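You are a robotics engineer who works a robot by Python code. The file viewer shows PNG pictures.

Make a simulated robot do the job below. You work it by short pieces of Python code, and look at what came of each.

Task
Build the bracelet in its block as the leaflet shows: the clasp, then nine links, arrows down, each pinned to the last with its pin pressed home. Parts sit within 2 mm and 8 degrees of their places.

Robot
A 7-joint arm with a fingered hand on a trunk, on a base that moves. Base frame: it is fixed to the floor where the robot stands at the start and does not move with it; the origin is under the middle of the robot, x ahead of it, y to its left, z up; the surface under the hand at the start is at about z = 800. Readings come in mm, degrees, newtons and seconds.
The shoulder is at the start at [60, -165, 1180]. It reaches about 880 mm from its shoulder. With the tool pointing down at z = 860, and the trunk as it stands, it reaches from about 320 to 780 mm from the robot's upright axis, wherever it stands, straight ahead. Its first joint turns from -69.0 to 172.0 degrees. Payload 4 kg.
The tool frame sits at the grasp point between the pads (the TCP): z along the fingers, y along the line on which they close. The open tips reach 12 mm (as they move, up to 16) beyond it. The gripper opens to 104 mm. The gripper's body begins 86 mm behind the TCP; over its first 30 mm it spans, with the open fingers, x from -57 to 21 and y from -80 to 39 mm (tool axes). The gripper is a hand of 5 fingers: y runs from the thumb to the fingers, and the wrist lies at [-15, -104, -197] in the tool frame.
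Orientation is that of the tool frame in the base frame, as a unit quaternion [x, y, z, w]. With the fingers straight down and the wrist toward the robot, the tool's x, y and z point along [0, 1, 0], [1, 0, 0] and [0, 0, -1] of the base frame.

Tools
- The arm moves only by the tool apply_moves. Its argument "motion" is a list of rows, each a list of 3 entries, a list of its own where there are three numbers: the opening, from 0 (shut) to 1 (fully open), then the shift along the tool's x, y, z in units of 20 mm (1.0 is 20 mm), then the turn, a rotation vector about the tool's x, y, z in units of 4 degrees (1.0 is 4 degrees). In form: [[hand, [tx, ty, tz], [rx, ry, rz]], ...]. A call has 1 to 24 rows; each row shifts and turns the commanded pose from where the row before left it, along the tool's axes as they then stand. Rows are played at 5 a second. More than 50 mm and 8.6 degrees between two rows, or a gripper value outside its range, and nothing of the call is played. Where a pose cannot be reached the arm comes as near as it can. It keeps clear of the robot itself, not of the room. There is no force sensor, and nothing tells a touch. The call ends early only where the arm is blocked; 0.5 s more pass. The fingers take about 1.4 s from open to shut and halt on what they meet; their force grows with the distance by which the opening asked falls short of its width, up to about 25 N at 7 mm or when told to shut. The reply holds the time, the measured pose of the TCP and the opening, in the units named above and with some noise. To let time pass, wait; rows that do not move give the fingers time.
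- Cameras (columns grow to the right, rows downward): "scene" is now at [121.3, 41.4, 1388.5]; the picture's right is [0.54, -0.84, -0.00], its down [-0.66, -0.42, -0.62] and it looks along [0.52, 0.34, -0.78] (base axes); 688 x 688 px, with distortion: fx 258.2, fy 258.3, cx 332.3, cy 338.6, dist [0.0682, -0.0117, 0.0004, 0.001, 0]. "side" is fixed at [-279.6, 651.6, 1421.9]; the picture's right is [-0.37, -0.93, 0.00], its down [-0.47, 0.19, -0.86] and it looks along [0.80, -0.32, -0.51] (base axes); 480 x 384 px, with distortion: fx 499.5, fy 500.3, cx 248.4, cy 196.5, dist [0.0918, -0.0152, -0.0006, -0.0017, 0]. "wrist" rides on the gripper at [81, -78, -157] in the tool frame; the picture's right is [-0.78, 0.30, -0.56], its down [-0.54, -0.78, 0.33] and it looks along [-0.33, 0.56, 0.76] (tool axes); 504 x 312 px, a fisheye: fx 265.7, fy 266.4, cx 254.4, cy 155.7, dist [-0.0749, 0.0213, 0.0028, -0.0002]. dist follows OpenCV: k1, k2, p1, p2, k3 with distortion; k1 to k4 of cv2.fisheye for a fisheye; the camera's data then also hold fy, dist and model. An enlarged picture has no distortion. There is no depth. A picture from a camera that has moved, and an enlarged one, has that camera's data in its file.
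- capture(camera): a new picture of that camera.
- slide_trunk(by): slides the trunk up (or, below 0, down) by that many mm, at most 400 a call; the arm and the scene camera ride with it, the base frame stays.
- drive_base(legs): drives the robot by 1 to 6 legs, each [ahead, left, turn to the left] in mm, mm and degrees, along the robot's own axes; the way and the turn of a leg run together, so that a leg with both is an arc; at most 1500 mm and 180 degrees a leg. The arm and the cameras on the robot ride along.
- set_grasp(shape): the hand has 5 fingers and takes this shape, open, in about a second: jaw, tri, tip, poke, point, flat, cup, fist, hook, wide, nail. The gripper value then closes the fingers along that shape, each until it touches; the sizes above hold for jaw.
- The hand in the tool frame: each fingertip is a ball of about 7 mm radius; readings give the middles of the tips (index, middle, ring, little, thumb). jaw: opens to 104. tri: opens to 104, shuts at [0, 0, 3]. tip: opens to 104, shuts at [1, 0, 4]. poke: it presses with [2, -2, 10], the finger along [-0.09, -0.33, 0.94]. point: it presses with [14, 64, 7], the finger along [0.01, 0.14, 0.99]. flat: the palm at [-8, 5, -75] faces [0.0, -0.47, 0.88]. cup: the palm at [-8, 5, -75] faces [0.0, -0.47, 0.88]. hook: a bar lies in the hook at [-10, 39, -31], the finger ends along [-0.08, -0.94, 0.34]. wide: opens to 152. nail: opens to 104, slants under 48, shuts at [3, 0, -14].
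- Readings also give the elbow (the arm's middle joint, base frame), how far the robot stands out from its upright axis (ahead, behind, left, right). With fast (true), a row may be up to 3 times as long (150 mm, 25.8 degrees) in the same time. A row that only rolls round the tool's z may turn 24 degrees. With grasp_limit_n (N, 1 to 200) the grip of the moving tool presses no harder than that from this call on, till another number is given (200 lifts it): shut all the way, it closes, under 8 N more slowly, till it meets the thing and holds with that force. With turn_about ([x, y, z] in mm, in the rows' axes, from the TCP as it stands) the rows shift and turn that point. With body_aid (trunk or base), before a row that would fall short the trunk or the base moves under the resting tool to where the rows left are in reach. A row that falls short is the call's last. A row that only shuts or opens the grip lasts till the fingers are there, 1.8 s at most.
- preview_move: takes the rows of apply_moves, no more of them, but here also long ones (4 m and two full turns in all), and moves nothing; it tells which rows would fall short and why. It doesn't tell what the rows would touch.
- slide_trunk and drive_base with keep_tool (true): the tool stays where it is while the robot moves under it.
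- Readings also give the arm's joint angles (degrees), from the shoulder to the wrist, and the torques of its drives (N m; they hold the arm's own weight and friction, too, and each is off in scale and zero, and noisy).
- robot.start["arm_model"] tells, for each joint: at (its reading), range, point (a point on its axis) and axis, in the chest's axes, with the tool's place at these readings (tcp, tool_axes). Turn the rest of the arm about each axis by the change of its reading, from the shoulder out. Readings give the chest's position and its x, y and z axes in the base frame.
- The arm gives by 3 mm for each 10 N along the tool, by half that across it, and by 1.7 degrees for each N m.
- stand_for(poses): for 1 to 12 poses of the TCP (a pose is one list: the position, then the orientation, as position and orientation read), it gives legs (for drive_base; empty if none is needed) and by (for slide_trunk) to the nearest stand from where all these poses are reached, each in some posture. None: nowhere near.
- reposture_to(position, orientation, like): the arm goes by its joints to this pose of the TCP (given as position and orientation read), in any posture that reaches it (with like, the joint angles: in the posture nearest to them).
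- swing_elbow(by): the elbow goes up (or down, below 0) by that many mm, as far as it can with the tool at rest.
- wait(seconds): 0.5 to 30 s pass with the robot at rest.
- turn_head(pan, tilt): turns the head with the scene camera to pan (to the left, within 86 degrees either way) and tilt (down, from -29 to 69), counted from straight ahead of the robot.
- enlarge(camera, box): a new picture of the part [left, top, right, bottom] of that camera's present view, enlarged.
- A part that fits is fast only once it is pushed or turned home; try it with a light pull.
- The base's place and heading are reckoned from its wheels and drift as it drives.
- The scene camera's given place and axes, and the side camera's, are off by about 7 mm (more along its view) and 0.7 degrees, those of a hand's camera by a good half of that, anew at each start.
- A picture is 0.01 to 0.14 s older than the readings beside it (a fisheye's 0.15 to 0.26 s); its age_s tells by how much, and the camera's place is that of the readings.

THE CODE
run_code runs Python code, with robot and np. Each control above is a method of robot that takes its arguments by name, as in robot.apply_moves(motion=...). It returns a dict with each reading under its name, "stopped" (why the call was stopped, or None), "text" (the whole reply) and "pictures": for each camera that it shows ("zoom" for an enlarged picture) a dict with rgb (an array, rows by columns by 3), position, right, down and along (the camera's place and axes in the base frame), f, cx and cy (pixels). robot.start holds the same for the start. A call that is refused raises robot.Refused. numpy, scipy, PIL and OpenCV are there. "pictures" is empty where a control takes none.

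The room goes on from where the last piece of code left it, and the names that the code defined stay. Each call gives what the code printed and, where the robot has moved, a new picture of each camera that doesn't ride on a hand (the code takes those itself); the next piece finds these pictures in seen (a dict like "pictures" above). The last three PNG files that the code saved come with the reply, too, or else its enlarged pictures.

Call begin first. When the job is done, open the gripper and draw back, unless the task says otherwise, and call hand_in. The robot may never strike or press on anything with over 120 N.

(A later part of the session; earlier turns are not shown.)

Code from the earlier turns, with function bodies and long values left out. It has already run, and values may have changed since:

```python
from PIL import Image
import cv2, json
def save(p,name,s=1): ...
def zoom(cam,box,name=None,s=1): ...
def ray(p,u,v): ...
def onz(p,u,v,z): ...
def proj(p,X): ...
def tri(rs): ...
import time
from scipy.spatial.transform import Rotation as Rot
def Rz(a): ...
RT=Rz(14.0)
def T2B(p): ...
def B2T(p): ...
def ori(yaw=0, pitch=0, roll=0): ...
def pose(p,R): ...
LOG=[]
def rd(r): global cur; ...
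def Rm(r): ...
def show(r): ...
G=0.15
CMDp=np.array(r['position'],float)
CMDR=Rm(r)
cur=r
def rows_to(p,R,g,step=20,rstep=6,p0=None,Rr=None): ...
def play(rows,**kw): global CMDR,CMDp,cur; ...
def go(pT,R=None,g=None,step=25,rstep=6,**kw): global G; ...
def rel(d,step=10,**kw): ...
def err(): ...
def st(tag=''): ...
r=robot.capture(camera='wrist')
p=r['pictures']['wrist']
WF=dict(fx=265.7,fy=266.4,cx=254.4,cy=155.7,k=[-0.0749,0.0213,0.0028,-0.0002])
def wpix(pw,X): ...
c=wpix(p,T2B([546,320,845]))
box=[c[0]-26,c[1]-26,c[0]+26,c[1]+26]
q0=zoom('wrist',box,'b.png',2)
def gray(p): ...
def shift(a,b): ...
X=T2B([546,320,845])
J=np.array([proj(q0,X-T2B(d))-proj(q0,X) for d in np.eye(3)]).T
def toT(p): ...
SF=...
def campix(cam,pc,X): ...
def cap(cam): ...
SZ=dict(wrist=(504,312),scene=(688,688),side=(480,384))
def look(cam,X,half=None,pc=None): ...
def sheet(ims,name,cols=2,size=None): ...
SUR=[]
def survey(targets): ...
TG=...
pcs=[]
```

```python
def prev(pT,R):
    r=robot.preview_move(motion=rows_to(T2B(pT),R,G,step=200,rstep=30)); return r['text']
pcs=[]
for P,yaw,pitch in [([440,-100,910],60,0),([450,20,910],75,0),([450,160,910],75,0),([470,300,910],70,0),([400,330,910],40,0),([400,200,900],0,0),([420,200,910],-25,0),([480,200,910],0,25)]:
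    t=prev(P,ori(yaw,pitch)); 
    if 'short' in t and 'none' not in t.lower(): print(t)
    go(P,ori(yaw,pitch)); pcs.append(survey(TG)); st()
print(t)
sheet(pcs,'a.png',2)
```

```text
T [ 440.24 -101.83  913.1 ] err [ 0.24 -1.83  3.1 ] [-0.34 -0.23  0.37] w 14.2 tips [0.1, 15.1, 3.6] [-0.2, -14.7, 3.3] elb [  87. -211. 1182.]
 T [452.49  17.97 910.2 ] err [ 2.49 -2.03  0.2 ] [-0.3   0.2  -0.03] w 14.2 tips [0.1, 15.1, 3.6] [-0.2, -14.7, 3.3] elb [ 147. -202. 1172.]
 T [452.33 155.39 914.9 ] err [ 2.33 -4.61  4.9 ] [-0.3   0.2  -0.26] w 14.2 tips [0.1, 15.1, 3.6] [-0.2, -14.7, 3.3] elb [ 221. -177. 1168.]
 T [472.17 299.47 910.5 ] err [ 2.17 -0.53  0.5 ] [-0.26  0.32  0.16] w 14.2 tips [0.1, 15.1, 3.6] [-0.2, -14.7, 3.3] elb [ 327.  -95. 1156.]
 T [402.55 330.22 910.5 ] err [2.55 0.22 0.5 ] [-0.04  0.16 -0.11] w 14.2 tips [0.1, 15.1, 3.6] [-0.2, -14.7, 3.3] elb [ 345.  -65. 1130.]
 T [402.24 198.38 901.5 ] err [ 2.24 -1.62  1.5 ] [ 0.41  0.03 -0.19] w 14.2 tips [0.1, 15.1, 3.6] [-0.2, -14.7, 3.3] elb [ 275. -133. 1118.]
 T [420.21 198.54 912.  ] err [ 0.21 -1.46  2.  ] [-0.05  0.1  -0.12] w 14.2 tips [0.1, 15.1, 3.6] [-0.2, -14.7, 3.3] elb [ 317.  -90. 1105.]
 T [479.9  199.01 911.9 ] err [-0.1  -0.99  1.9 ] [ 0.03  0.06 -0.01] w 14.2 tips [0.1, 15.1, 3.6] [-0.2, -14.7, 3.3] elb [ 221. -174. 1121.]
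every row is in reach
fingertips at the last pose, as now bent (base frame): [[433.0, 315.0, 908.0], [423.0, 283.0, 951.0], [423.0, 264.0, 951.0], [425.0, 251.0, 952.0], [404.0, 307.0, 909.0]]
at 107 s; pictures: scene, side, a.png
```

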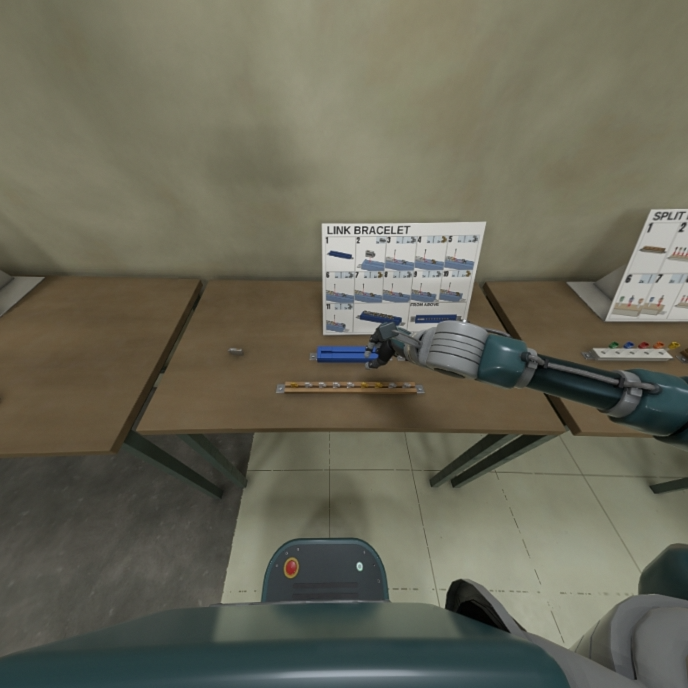

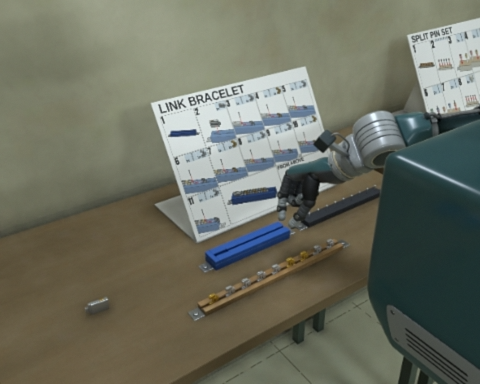

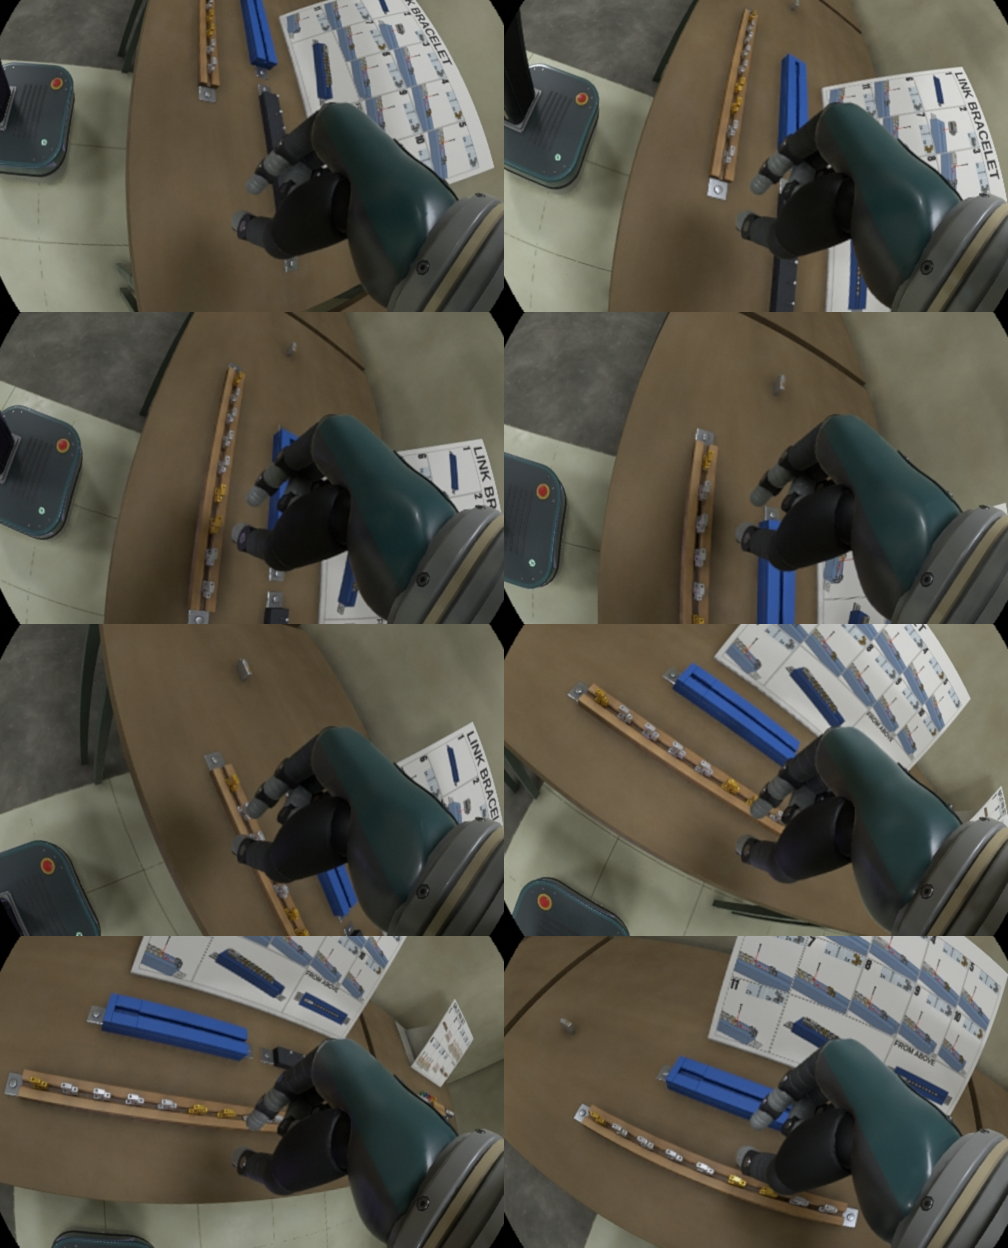

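```python
def sample(ims,P):
    # P: (h,w,3) world points; pick the picture where the point is most central
    h,w,_=P.shape; out=np.zeros((h,w,3),np.float32); best=np.zeros((h,w),np.float32)
    for q in ims:
        uv=proj(q,P.reshape(-1,3)).reshape(h,w,2).astype(np.float32); H,W=q['rgb'].shape[:2]
        sc=np.minimum(np.minimum(uv[...,0],W-1-uv[...,0]),np.minimum(uv[...,1],H-1-uv[...,1]))
        sc[((P-q['position'])@q['along'])<1]=-1
        im=cv2.remap(q['rgb'],uv[...,0],uv[...,1],cv2.INTER_CUBIC); m=sc>best
        out[m]=im[m]; best[m]=sc[m]
    return out.astype(np.uint8)
def ortho(ims,X0,X1,Y0,Y1,z,s=5):
    # picture: right = -Y, up = +X
    ys=Y1-np.arange(int((Y1-Y0)*s))/s; xs=X1-np.arange(int((X1-X0)*s))/s
    P=np.stack(np.broadcast_arrays(xs[:,None],ys[None,:],np.full((1,1),float(z))),-1)
    return sample(ims,P)
def grid(im,X1,Y1,s,step=10):
    im=im.copy();h,w=im.shape[:2]
    for y in range(int(np.floor(Y1/step))*step,int(Y1-w/s),-step):
        u=int(round((Y1-y)*s)); cv2.line(im,(u,0),(u,8),(255,255,0),1); 
        if y%(2*step)==0: cv2.putText(im,str(y),(u-12,20),0,0.4,(255,255,0),1)
    for x in range(int(np.floor(X1/step))*step,int(X1-h/s),-step):
        v=int(round((X1-x)*s)); cv2.line(im,(0,v),(8,v),(255,255,0),1); cv2.putText(im,str(x),(10,v+4),0,0.4,(255,255,0),1)
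    return im
ims=[grid(ortho(SUR[i]['ims'],515,580,100,350,845,4),580,350,4) for i in (1,2,11,12)]
sheet(ims,'a.png',1)
```

```text
at 107 s; pictures: a.png
```

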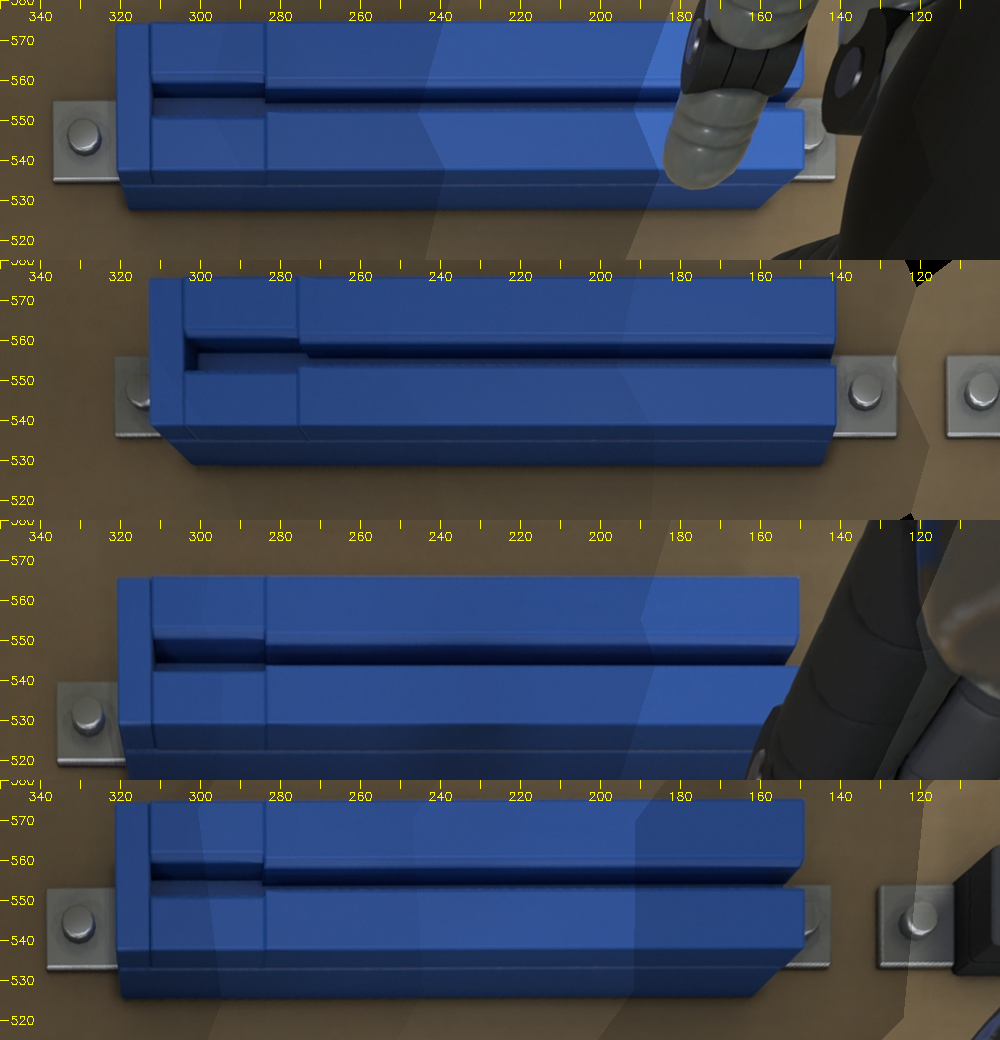

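```python
ims=[grid(ortho(SUR[i]['ims'],530,595,100,350,824,4),595,350,4) for i in (1,2,11,7)]
sheet(ims,'a.png',1)
ims=[grid(ortho(SUR[i]['ims'],430,490,40,420,812,2.7),490,420,2.7) for i in (0,1,2,8,11,13)]
sheet(ims,'b.png',1)
ims=[grid(ortho(SUR[i]['ims'],535,590,-170,130,814,3.4),590,130,3.4) for i in (3,4,5,6,7)]
sheet(ims,'c.png',1)
```

```text
at 107 s; pictures: a.png, b.png, c.png
```

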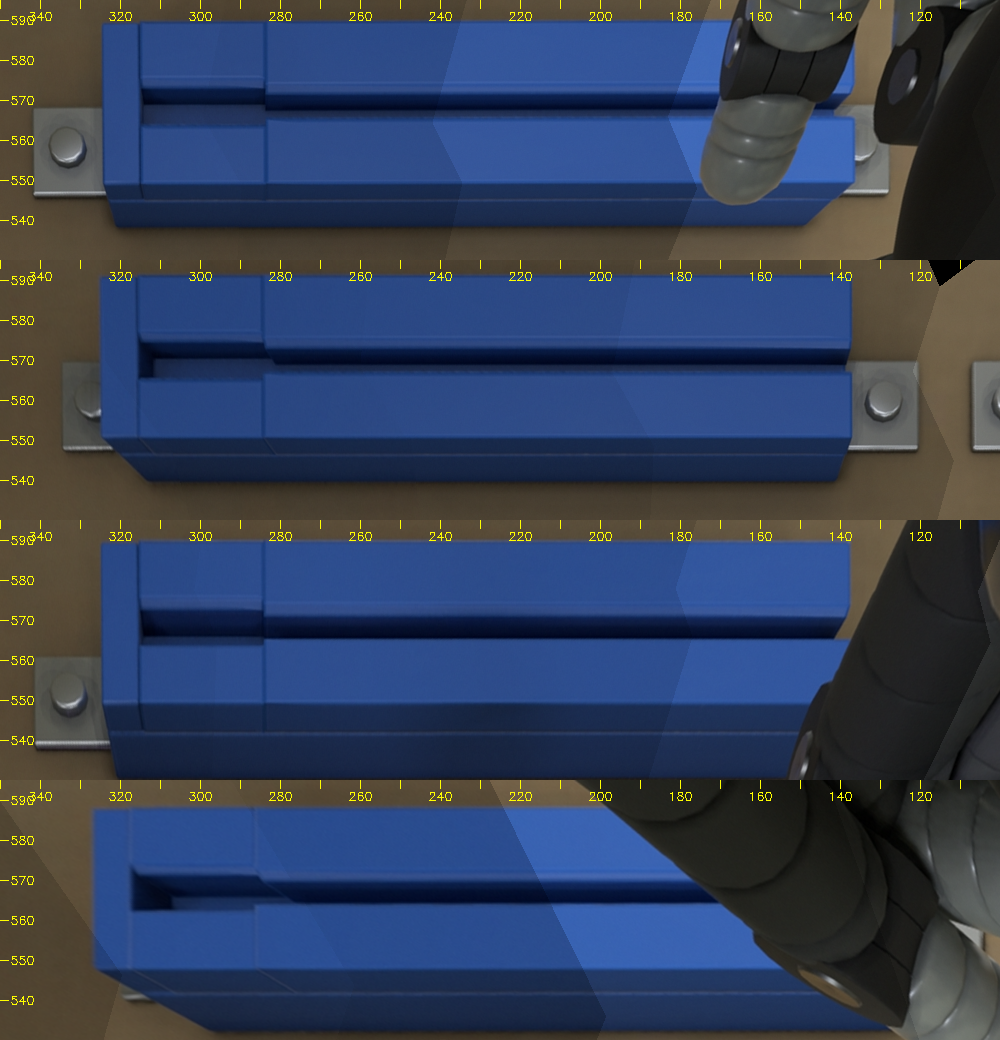

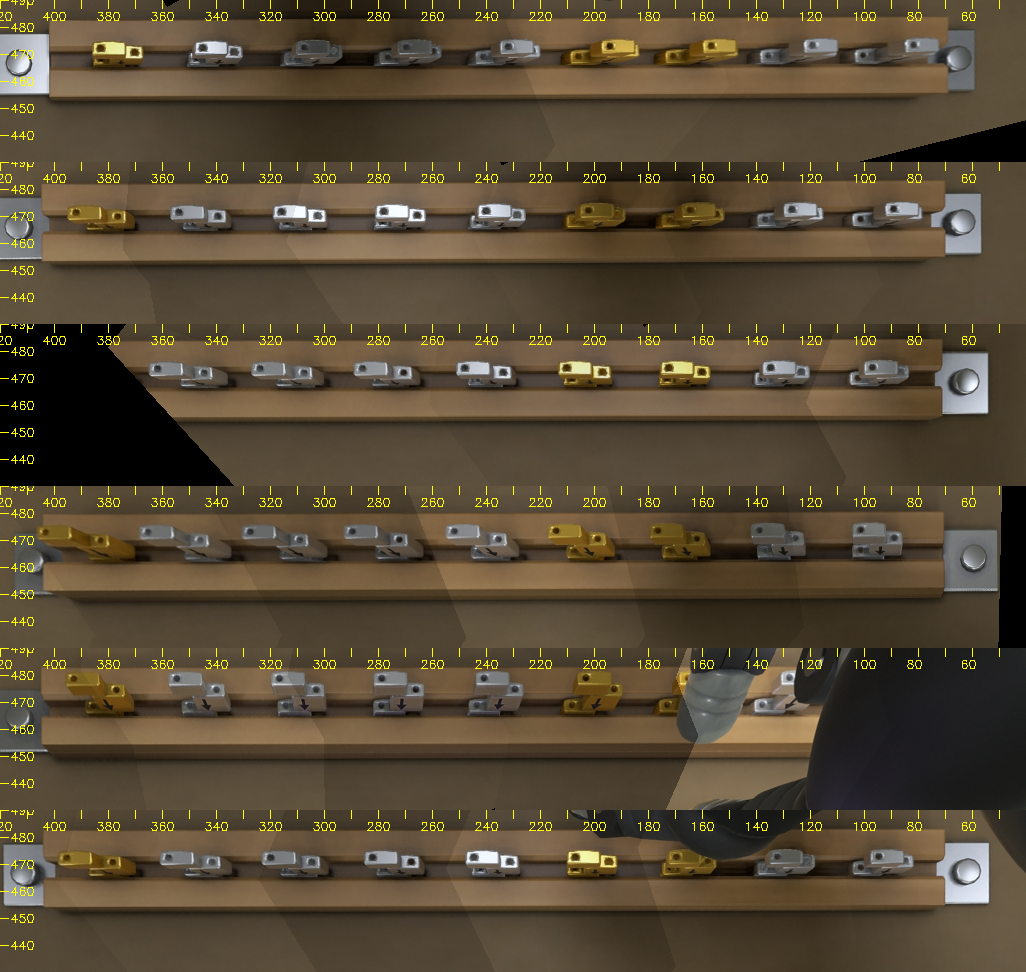

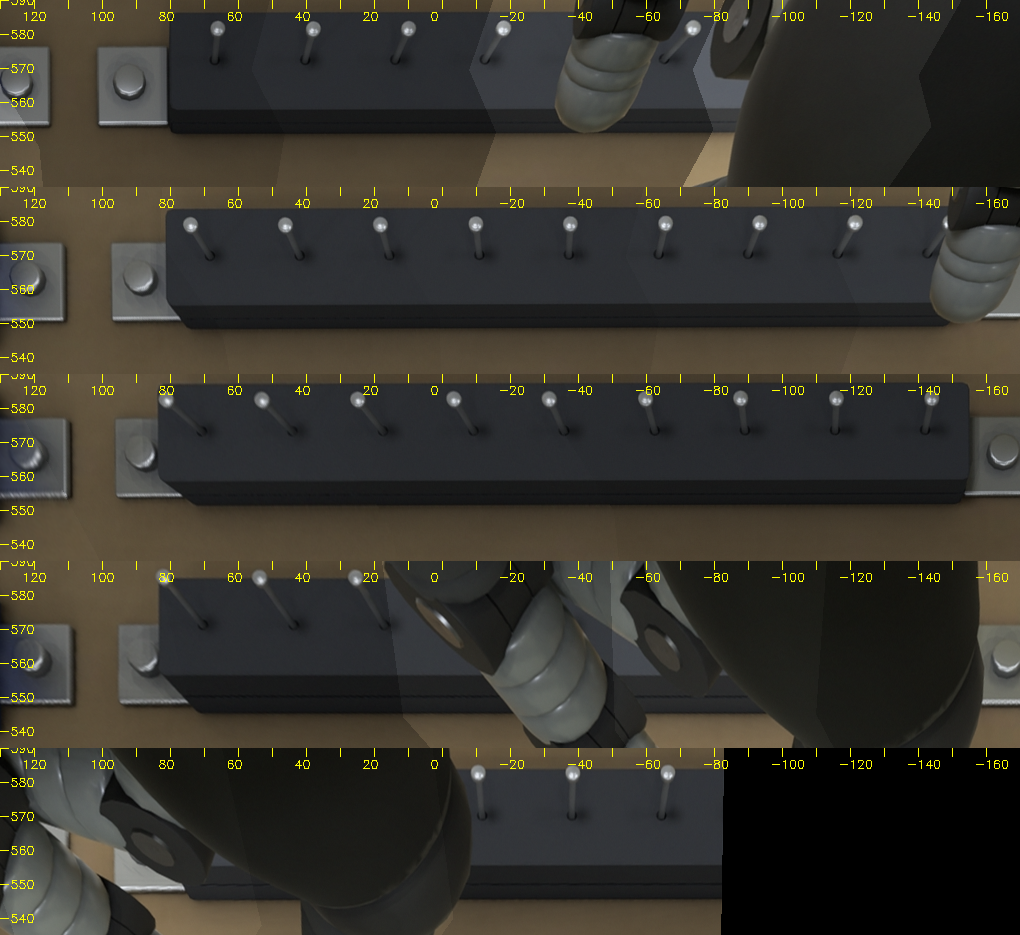

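```python
def virt(ims,X,w=60,h=45,s=12):
    X=np.array(X,float); o=ims[0]['position']; a=X-o; D=np.linalg.norm(a); a/=D
    rt=np.cross(a,[0,0,1.]); rt/=np.linalg.norm(rt); dn=np.cross(a,rt)
    W,H=int(w*s),int(h*s); u=(np.arange(W)-W/2)/s; v=(np.arange(H)-H/2)/s
    P=X+u[None,:,None]*rt+v[:,None,None]*dn
    return dict(rgb=sample(ims,P),position=o.copy(),right=rt,down=dn,along=a,f=D*s,cx=W/2,cy=H/2)
v=[virt(SUR[11]['ims'],[469,272,818],32,32,16),virt(SUR[10]['ims'],[469,309,818],32,32,16),virt(SUR[8]['ims'],[469,200,818],32,32,16),virt(SUR[12]['ims'],[469,272,818],32,32,16)]
sheet(v,'a.png',2)
v=[virt(SUR[11]['ims'],[570,297,822],50,32,10),virt(SUR[7]['ims'],[570,297,822],50,32,10),virt(SUR[2]['ims'],[570,145,820],50,32,10),virt(SUR[6]['ims'],[570,145,820],50,32,10),virt(SUR[7]['ims'],[571,-38,820],25,16,20),virt(SUR[6]['ims'],[571,68,820],50,32,10)]
sheet(v,'b.png',2)
```

```text
at 107 s; pictures: a.png, b.png
```

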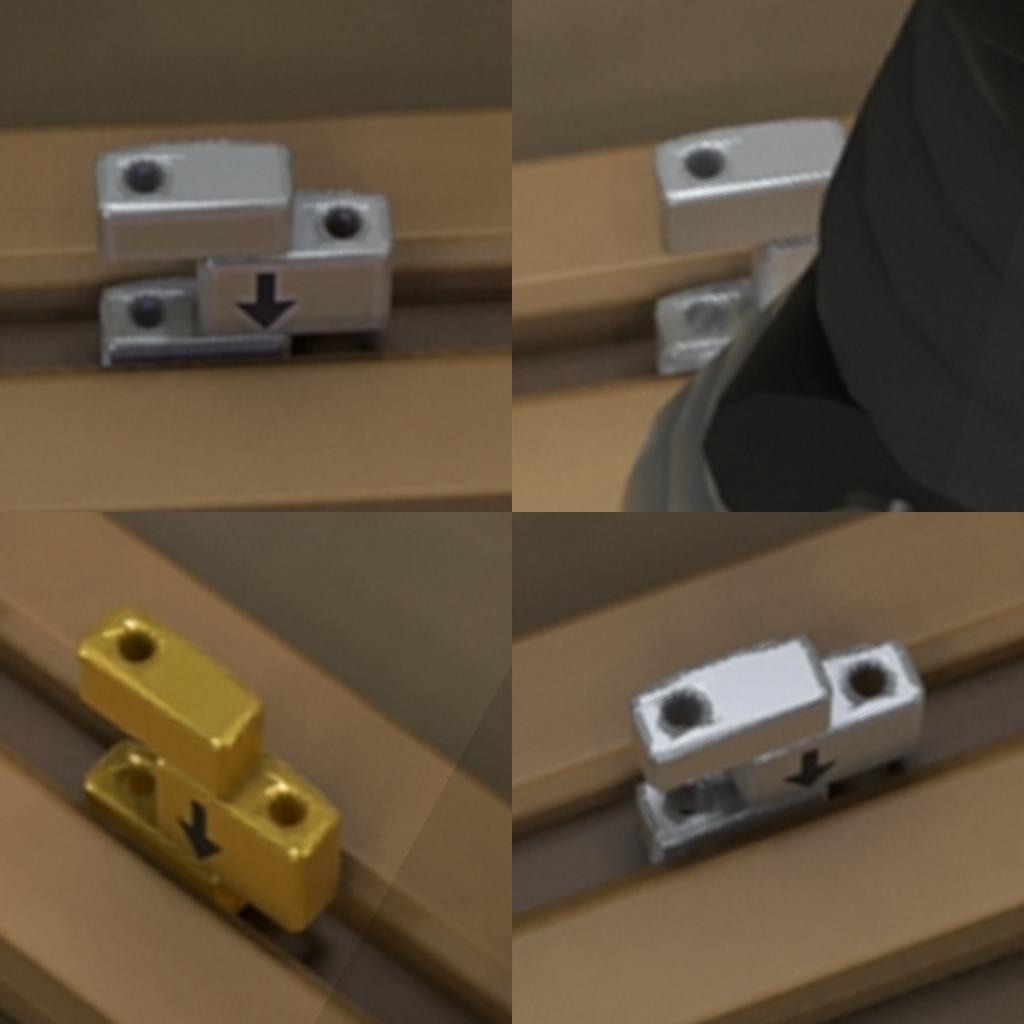

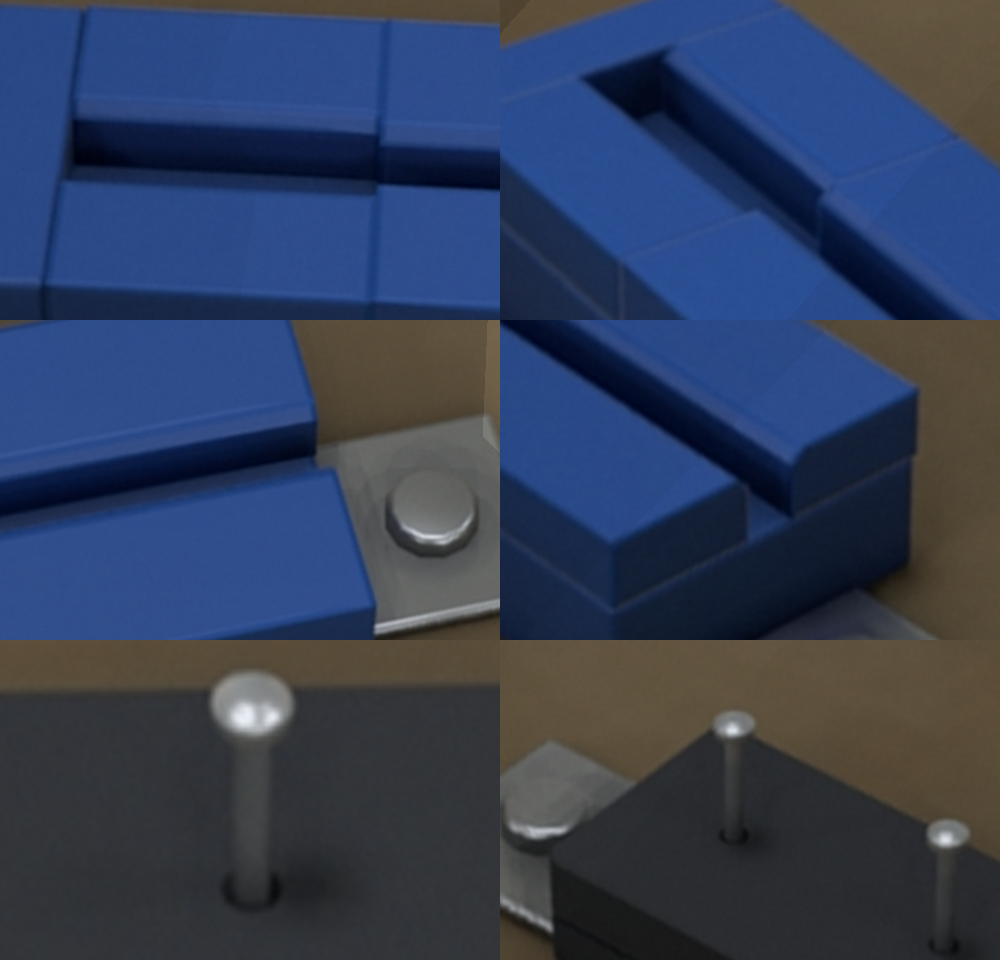

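```python
from scipy.optimize import least_squares
from scipy.ndimage import map_coordinates, gaussian_filter1d
M=dict(z0=800.,bx=569.5,bw=20.,bL=324.5,bR=137.5,bt=824.,s1=315.3,s2=284.,zs=816.,
       rx=468.5,rw=13.,rL=404.,rR=70.5,rt=812.,px=571.,pw=14.,pL=81.5,pR=-153.,pt=814.)
def edges(M,c):
    # list of (A,B,chan,dir) ; dir: 3D direction toward the side where the channel is higher ; chan 'ridge' dark line
    E=[];m=M
    x0,x1=m['bx']-m['bw'],m['bx']+m['bw']
    E.append(((x1,m['bR']+2,m['bt']),(x1,m['bL']-2,m['bt']),'blue',(-1,0,0),'b'))
    if c[0]<x0-25:
        E.append(((x0,m['bR']+2,m['bt']),(x0,m['bL']-2,m['bt']),'lumb',(1,0,0),'b'))
        E.append(((x0,m['bR']+2,m['z0']),(x0,m['bL']-2,m['z0']),'blue',(0,0,1),'b'))
        E.append(((x0,m['bR']+2,m['bt']),(x0,m['bR']+2,m['bt']),None,None,'b'))
    for y,sg in((m['bL'],1),(m['bR'],-1)):
        segs=[(x0+1,x1-1)] if sg==1 else [(x0+1,m['bx']-6),(m['bx']+6,x1-1)]
        for a,b in segs:
            if (c[1]-y)*sg<0: E.append(((a,y,m['bt']),(b,y,m['bt']),'blue',(0,-sg,0),'b'))
            elif (c[1]-y)*sg>25: E.append(((a,y,m['bt']),(b,y,m['bt']),'lumb',(0,-sg,0),'b'))
        if (c[1]-y)*sg<0 and c[0]<x0-25: E.append(((x0,y,m['z0']+2),(x0,y,m['bt']-1),'blue',(0,-sg,0),'b'))
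        if (c[1]-y)*sg>25: E.append(((x1,y,m['z0']+2),(x1,y,m['bt']-1),'blue',(-1,0,0),'b'))
    x0,x1=m['rx']-m['rw'],m['rx']+m['rw']
    E.append(((x1,m['rR']+2,m['rt']),(x1,m['rL']-2,m['rt']),'wood',(-1,0,0),'r'))
    if c[0]<x0-40: E.append(((x0,m['rR']+2,m['rt']),(x0,m['rL']-2,m['rt']),'lumw',(1,0,0),'r'))
    for y,sg in((m['rL'],1),(m['rR'],-1)):
        for a,b in [(x0+1,m['rx']-5),(m['rx']+5,x1-1)]:
            if (c[1]-y)*sg<0: E.append(((a,y,m['rt']),(b,y,m['rt']),'red',(0,-sg,0),'r'))
            elif (c[1]-y)*sg>25: E.append(((a,y,m['rt']),(b,y,m['rt']),'lumw',(0,-sg,0),'r'))
    x0,x1=m['px']-m['pw'],m['px']+m['pw']
    E.append(((x1,m['pR']+3,m['pt']),(x1,m['pL']-3,m['pt']),'blk',(-1,0,0),'p'))
    E.append(((x0,m['pR']+3,m['pt']),(x0,m['pL']-3,m['pt']),'lumk',(1,0,0),'p'))
    E.append(((x0,m['pR']+3,m['z0']),(x0,m['pL']-3,m['z0']),'dark',(0,0,1),'p'))
    for y,sg in((m['pL'],1),(m['pR'],-1)):
        if (c[1]-y)*sg<0:
            E.append(((x0+2,y,m['pt']),(x1-2,y,m['pt']),'dark',(0,-sg,0),'p'))
        elif (c[1]-y)*sg>25: E.append(((x0+2,y,m['pt']),(x1-2,y,m['pt']),'lumk',(0,-sg,0),'p'))
    return [e for e in E if e[2]]
def chan(c,kind):
    c=c+4.; R,Gc,B=c[...,0],c[...,1],c[...,2]; L=(R+Gc+B)/3
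    if kind=='blue': return (B-R)/60
    if kind in('lumb','lumw','lumk','wood'): return L/L.mean(-1,keepdims=True)
    if kind=='red': return (R-B)/40
    if kind in('blk','dark'): return -L/L.mean(-1,keepdims=True)
def cls(c):
    R,Gc,B=c+4.
    if B>1.35*R and B>1.2*Gc: return 'b'
    if R>1.25*B and R>Gc*1.05: return 'w'
    if max(R,Gc,B)<95 and B>=0.93*R and B>0.97*Gc: return 'k'
    return 'o'
def okcls(kind,hi,lo):
    a,b=cls(hi),cls(lo)
    return {'blue':a=='b' and b!='b' and lo.mean()>25,'lumb':a=='b' and b=='b','wood':a=='w' and b=='w','lumw':a=='w' and b=='w','red':a=='w','blk':a=='k' and b=='w','dark':a=='k' and b!='k','lumk':a=='k' and b=='k'}[kind]
def CR(q): return np.array([q['right'],q['down'],q['along']]).T
def setpose(q,c,R):
    q=dict(q); q['position']=np.array(c); q['right'],q['down'],q['along']=R.T; return q
def measure(ims,c,R,M,rng=2.5,step=3.,only='brp'):
    # returns rows: edge index, t, measured ray in camera axes, normal in normalised image coords
    out=[]; qs=[setpose(q,c,R) for q in ims]
    for ei,(A,B,kind,dr,grp) in enumerate(edges(M,c)):
        if grp not in only: continue
        A=np.array(A);B=np.array(B);L=np.linalg.norm(B-A); n=max(2,int(L/(step if L>45 else 1.5))); T=(B-A)/L
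        ts=(np.arange(n)+.5)/n; Ps=A+ts[:,None]*(B-A); dep=(Ps-c)@R[:,2]
        uvs=np.array([proj(q,Ps) for q in qs]); sc=np.array([np.minimum(np.minimum(uv[:,0],q['rgb'].shape[1]-uv[:,0]),np.minimum(uv[:,1],q['rgb'].shape[0]-uv[:,1])) for uv,q in zip(uvs,qs)])
        for i in range(n):
            k=sc[:,i].argmax(); q=qs[k]; P=Ps[i]
            if dep[i]<30: continue
            s=q['f']/np.linalg.norm(P-c); Rp=int(max(4,rng*s))+4
            if sc[k,i]<Rp+4: continue
            uv=uvs[k,i]; tt=proj(q,P+T)-uv; tt/=np.linalg.norm(tt); nn=np.array([-tt[1],tt[0]])
            if nn@(proj(q,P+np.array(dr))-uv)<0: nn=-nn
            a=np.arange(-Rp,Rp+1.); b=np.arange(-3,4.,1.5)
            g=(uv+a[:,None,None]*nn+b[None,:,None]*tt).astype(np.float32)
            pr=cv2.remap(q['rgb'],g[...,0],g[...,1],cv2.INTER_LINEAR).astype(float).mean(1)
            d=gaussian_filter1d(chan(pr,kind),1.2,order=1); d[:4]=0;d[-4:]=0
            j=d.argmax()
            if d[j]<0.02 or j<=4 or j>=len(d)-5: continue
            if not okcls(kind,pr[j+4],pr[j-4]): continue
            o=a[j]+0.5*(d[j-1]-d[j+1])/(d[j-1]-2*d[j]+d[j+1]); m=uv+o*nn
            out.append((ei,ts[i],(m[0]-q['cx'])/q['f'],(m[1]-q['cy'])/q['f'],nn[0],nn[1],q['f']))
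    return np.array(out).reshape(-1,7)
def eres(ms,c,R,M,c0):
    if len(ms)==0: return np.zeros(0)
    E=edges(M,c0); A=np.array([e[0] for e in E]);B=np.array([e[1] for e in E]); ei=ms[:,0].astype(int)
    P=A[ei]+ms[:,1:2]*(B[ei]-A[ei]); v=(P-c)@R
    return ((v[:,0]/v[:,2]-ms[:,2])*ms[:,4]+(v[:,1]/v[:,2]-ms[:,3])*ms[:,5])*ms[:,6]   # px
def RV(w): return Rot.from_rotvec(w,degrees=True).as_matrix()
# nominal mount
cs=np.mean([s['R'].T@(s['pc']['position']-s['p']) for s in SUR],0); Rs=Rot.from_matrix([s['R'].T@CR(s['pc']) for s in SUR]).mean().as_matrix(); print(cs,Rs)
keys=list(M); NV=len(SUR)
def unpack(x):
    m=dict(zip(keys,x[:len(keys)])); he=x[len(keys):len(keys)+7]; dv=x[len(keys)+7:].reshape(-1,6); return m,he,dv
def campose(s,he,d):
    # he[6]: yaw of the fixtures against the T frame, about (570,230)
    R=RV(d[3:])@CR(s['pc'])@RV(he[3:6]); c=s['pc']['position']+s['R']@he[:3]+d[:3]
    Y=Rz(he[6]); o=np.array([570,230,0.]); return Y@(c-o)+o,Y@R
x=np.r_[[M[k] for k in keys],np.zeros(7),np.zeros(6*NV)]; x00=x.copy()
t0=time.time()
for it,rng in enumerate([4,2.5,1.2,0.8]):
    m,he,dv=unpack(x); C0=[campose(s,he,d) for s,d in zip(SUR,dv)]
    MS=[measure(s['ims'],c,R,m,rng,step=6) for s,(c,R) in zip(SUR,C0)]
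    def f(x):
        m,he,dv=unpack(x); r=[]
        for s,d,ms,c0 in zip(SUR,dv,MS,C0):
            c,R=campose(s,he,d); e=eres(ms,c,R,m,c0[0])/1.5; sc=max(1,rng*1.5); r.append(np.sign(e)*sc*np.sqrt(np.log1p((e/sc)**2))*0.5)
        r+=[dv[:,:3].ravel()/0.9,dv[:,3:].ravel()/0.15,he[:3]/4,he[3:6]/0.5,(x-x00)[:len(keys)]/10]
        return np.concatenate(r)
    x=least_squares(f,x,max_nfev=12).x; m,he,dv=unpack(x)
    print(it,time.time()-t0,[len(a) for a in MS],'med',[round(float(np.median(abs(eres(ms,*campose(s,he,d),m,c0[0])))),2) for s,d,ms,c0 in zip(SUR,dv,MS,C0)])
print({k:round(v,2) for k,v in m.items()}); print(he); print(dv)
```

```text
[  80.8   -77.92 -157.99] [[-0.78 -0.54 -0.33]
 [ 0.3  -0.78  0.56]
 [-0.56  0.33  0.76]]
0 4.709921598434448 [212, 284, 288, 263, 229, 157, 237, 273, 179, 112, 129, 226, 228, 212] med [0.59, 0.48, 0.37, 0.31, 5.17, 0.38, 0.36, 0.37, 0.29, 0.34, 0.48, 0.23, 0.32, 0.44]
1 8.682220697402954 [211, 228, 296, 301, 105, 197, 247, 283, 202, 123, 129, 227, 279, 213] med [0.35, 0.29, 0.24, 0.15, 0.07, 0.13, 0.15, 0.17, 0.2, 0.56, 0.22, 0.16, 0.32, 0.35]
2 10.867035150527954 [204, 228, 296, 299, 242, 210, 255, 284, 200, 116, 130, 226, 277, 205] med [0.14, 0.26, 0.16, 0.14, 0.13, 0.12, 0.18, 0.18, 0.14, 0.24, 0.16, 0.12, 0.22, 0.16]
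3 13.150268793106079 [209, 228, 296, 299, 240, 210, 255, 284, 200, 114, 130, 228, 277, 213] med [0.13, 0.25, 0.16, 0.13, 0.11, 0.11, 0.18, 0.17, 0.13, 0.2, 0.15, 0.12, 0.21, 0.17]
{'z0': np.float64(802.45), 'bx': np.float64(567.68), 'bw': np.float64(19.97), 'bL': np.float64(321.2), 'bR': np.float64(135.59), 'bt': np.float64(823.71), 's1': np.float64(315.3), 's2': np.float64(284.0), 'zs': np.float64(816.0), 'rx': np.float64(467.54), 'rw': np.float64(13.88), 'rL': np.float64(400.48), 'rR': np.float64(70.46), 'rt': np.float64(812.87), 'px': np.float64(567.34), 'pw': np.float64(14.0), 'pL': np.float64(77.54), 'pR': np.float64(-156.56), 'pt': np.float64(815.79)}
[-0.99  0.78  1.88 -0.35  0.06 -0.19 -0.23]
[[-0.23  0.23 -0.09  0.07  0.02  0.01]
 [ 0.56 -0.31 -0.99 -0.01 -0.01 -0.03]
 [-0.75  0.1   0.3  -0.03  0.09  0.1 ]
 [-0.35 -0.23 -0.16 -0.05  0.06 -0.01]
 [ 0.71  0.1   0.49  0.02 -0.13 -0.07]
 [-0.57  0.01 -0.28 -0.    0.07  0.01]
 [ 0.43  0.16 -0.31 -0.04  0.03 -0.02]
 [-0.43 -0.45  0.15  0.07  0.05 -0.02]
 [ 0.37  0.3   0.56  0.1  -0.04  0.01]
 [-0.05  0.22  0.42  0.03 -0.03  0.04]
 [-0.38 -0.05 -0.23  0.01  0.07 -0.03]
 [ 0.78 -0.42  0.17 -0.06 -0.05 -0.01]
 [-0.32  0.39 -0.33  0.    0.11  0.02]
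 [ 0.29  0.07  0.27 -0.02 -0.01 -0.  ]]
at 107 s; pictures: none, as the robot has not moved
```

```python
Yw=Rz(he[6]); sh=Yw@np.array([570,230,0.])-np.array([570,230,0.])
CAMS=[campose(s,he,d) for s,d in zip(SUR,dv)]
VIEWS=[[setpose(q,c+sh,R) for q in s['ims']] for s,(c,R) in zip(SUR,CAMS)]
M={k:float(v) for k,v in m.items()}
for k in('bx','rx','px'): M[k]+=sh[0]
for k in('bL','bR','rL','rR','pL','pR','s1','s2'): M[k]+=sh[1]
RT=RT@Yw.T; HE=he[:6].copy()
CT=cs+HE[:3]; RCT=Rs@RV(HE[3:6])   # camera in tool frame
print(M,CT)
def refine(ims,c,R,sp,sr,rngs=(3,1.5,0.8),only='brp',step=4.):
    c0,R0_=c.copy(),R.copy(); x=np.zeros(6)
    for rng in rngs:
        cc,RR=c0+x[:3],RV(x[3:])@R0_; ms=measure(ims,cc,RR,M,rng,step,only)
        def f(x):
            e=eres(ms,c0+x[:3],RV(x[3:])@R0_,M,cc)/0.8; sc=max(1,rng*2)
            return np.r_[np.sign(e)*sc*np.sqrt(np.log1p((e/sc)**2))*0.5,x[:3]/sp,x[3:]/sr]
        s=least_squares(f,x); x=s.x
    cc,RR=c0+x[:3],RV(x[3:])@R0_
    return cc,RR,dict(n=len(ms),med=float(np.median(abs(eres(ms,cc,RR,M,cc)))) if len(ms) else 9,x=x,cov=np.linalg.inv(s.jac.T@s.jac),ms=ms)
go([450,-170,930],ori(0)); st()
pcs=cap('side'); SIDE0=pcs
sims=[look('side',X,pc=pcs) for X in [[568,290,820],[568,170,820],[568,30,815],[568,-90,815],[467,370,812],[467,240,812],[467,110,812]]]
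pch=cap('scene'); hims=[look('scene',X,pc=pch) for X in [[520,300,820],[520,120,820],[568,-60,815]]]
def draw(q,segs,col=(255,0,0)):
    im=q['rgb'].copy()
    for a,b in segs:
        u=proj(q,np.array([a,b])); cv2.line(im,tuple(np.round(u[0]*16).astype(int).tolist()),tuple(np.round(u[1]*16).astype(int).tolist()),col,1,cv2.LINE_AA,4)
    return im
sheet([draw(q,[e[:2] for e in edges(M,q['position'])]) for q in (sims[0],sims[1],sims[4],sims[2])],'a.png',2)
sheet([draw(q,[e[:2] for e in edges(M,q['position'])]) for q in hims[:1]],'b.png',1)
```

```text
{'z0': 802.4485449886469, 'bx': np.float64(568.5957702421456), 'bw': 19.970202101570646, 'bL': np.float64(318.911196869297), 'bR': np.float64(133.30364181841182), 'bt': 823.7136011440144, 's1': np.float64(313.0137908927006), 's2': np.float64(281.71379089270056), 'zs': 816.0, 'rx': np.float64(468.4577261774295), 'rw': 13.87729660613942, 'rL': np.float64(398.19416862214337), 'rR': np.float64(68.17392791253438), 'rt': 812.8673468221416, 'px': np.float64(568.261193568197), 'pw': 13.997192354838395, 'pL': np.float64(75.25107635423133), 'pR': np.float64(-158.84515631193236), 'pt': 815.7944128561948} [  79.81  -77.15 -156.11]
 T [ 451.74 -168.51  932.1 ] err [1.74 1.49 2.1 ] [-0.   -0.    0.31] w 14.2 tips [0.1, 15.1, 3.6] [-0.2, -14.7, 3.3] elb [  33. -206. 1195.]
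at 110 s; pictures: scene, side, a.png, b.png
```

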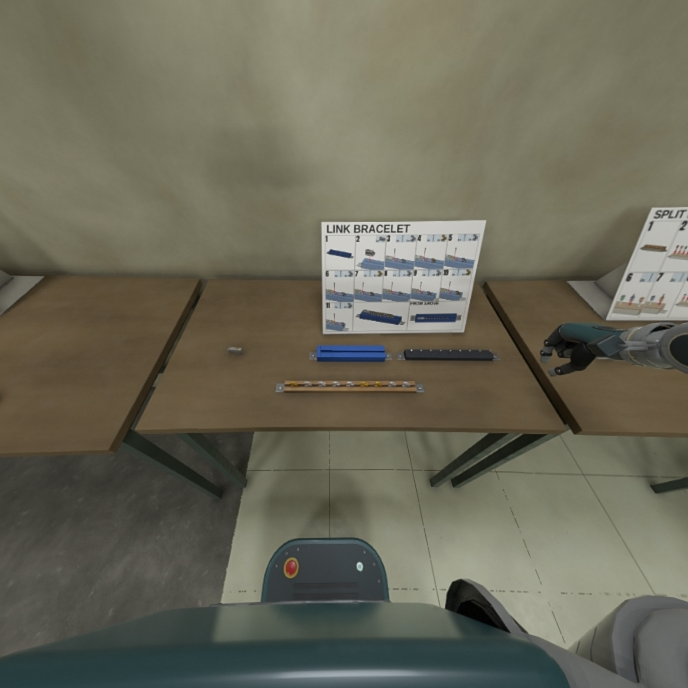

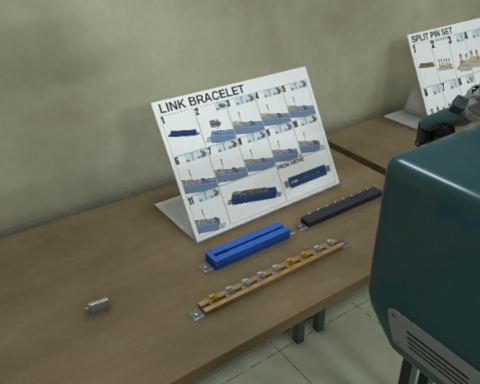

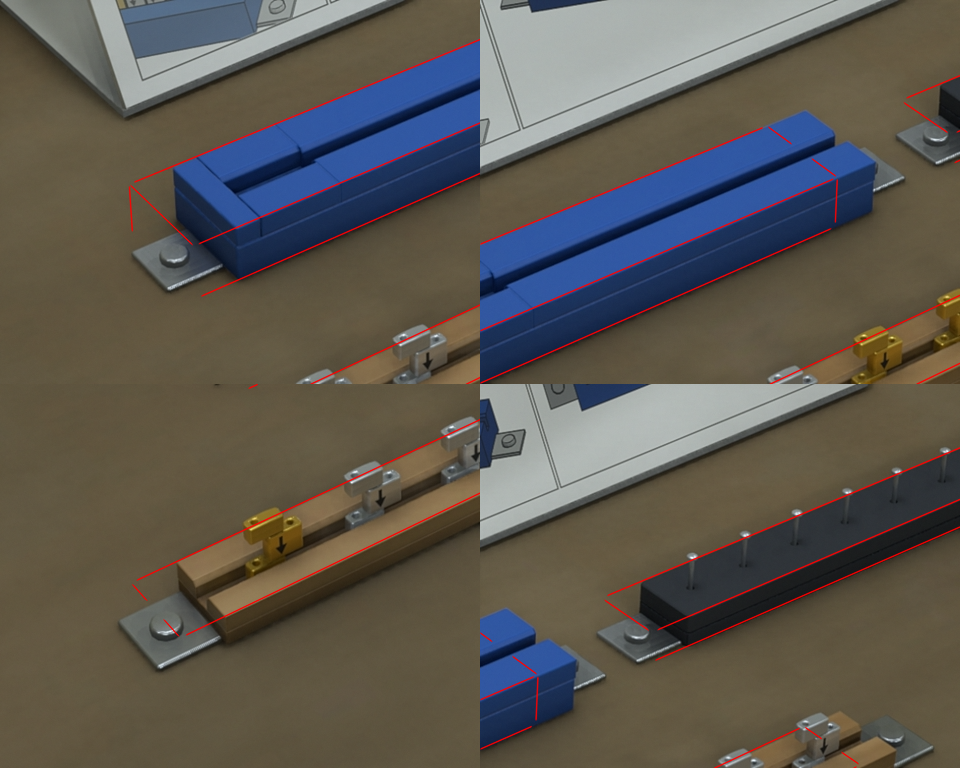

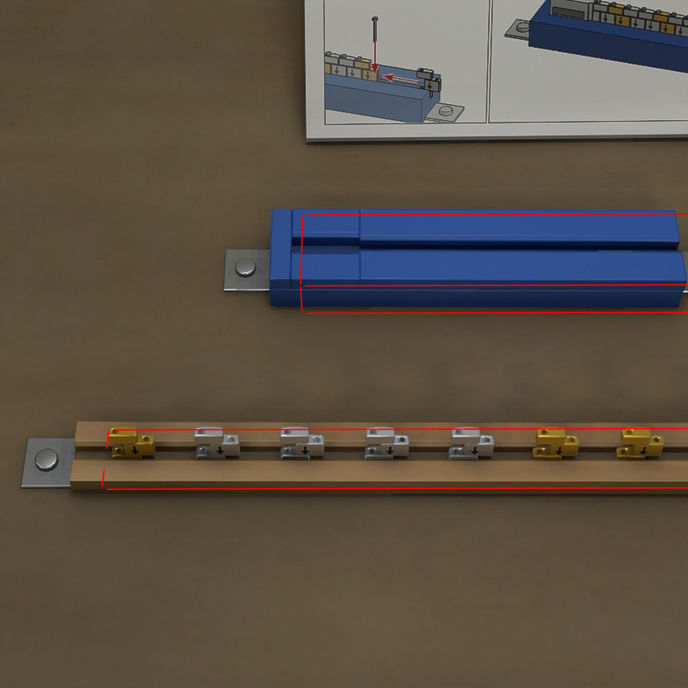

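```python
def aimfix(q,X,uv):
    # rotate camera so X projects at uv
    _,d=ray(q,*uv); t=np.array(X,float)-q['position']; t/=np.linalg.norm(t)
    ax=np.cross(d,t); return Rot.from_rotvec(ax/np.linalg.norm(ax)*np.arcsin(np.linalg.norm(ax))).as_matrix()@CR(q)
R1=aimfix(sims[0],[M['bx']+20,M['bL'],M['bt']],(174,168))
SC,SR,inf=refine(sims,sims[0]['position'],R1,10,1,(5,3,1.5,1),step=3); print(SC,inf['n'],inf['med'],inf['x'],np.sqrt(np.diag(inf['cov'])))
R1=aimfix(hims[0],[M['bx']+20,M['bL'],M['bt']],(272,209))
HC,HR,inf=refine(hims,hims[0]['position'],R1,10,1,(5,3,1.5,1),step=3); print(HC,inf['n'],inf['med'],inf['x'],np.sqrt(np.diag(inf['cov'])))
HD=(HC-hims[0]['position'],HR@CR(hims[0]).T)
sims=[setpose(q,SC,SR) for q in sims]; hims=[setpose(q,HC,HR) for q in hims]
sheet([draw(q,[e[:2] for e in edges(M,q['position'])]) for q in (sims[0],sims[1],sims[4],sims[2])],'a.png',2)
LV=[virt(VIEWS[i],[468.5,271,818],32,32,16) for i in (11,12,8,0)]
sheet(LV,'b.png',2)
PV=[virt(VIEWS[i],[568.3,-42,822],32,32,16) for i in (7,4,5,3)]
sheet(PV,'c.png',2)
```

```text
[-112.08  707.05 1427.48] 690 0.20609359796328286 [-1.23  6.72  5.58 -0.18  0.26 -0.22] [0.68 0.75 1.5  0.05 0.06 0.05]
[ 141.8   291.09 1386.84] 703 0.08087696061778131 [-2.66  2.55 -0.76 -0.43 -0.18  0.19] [0.77 1.03 0.9  0.07 0.09 0.05]
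at 110 s; pictures: a.png, b.png, c.png
```

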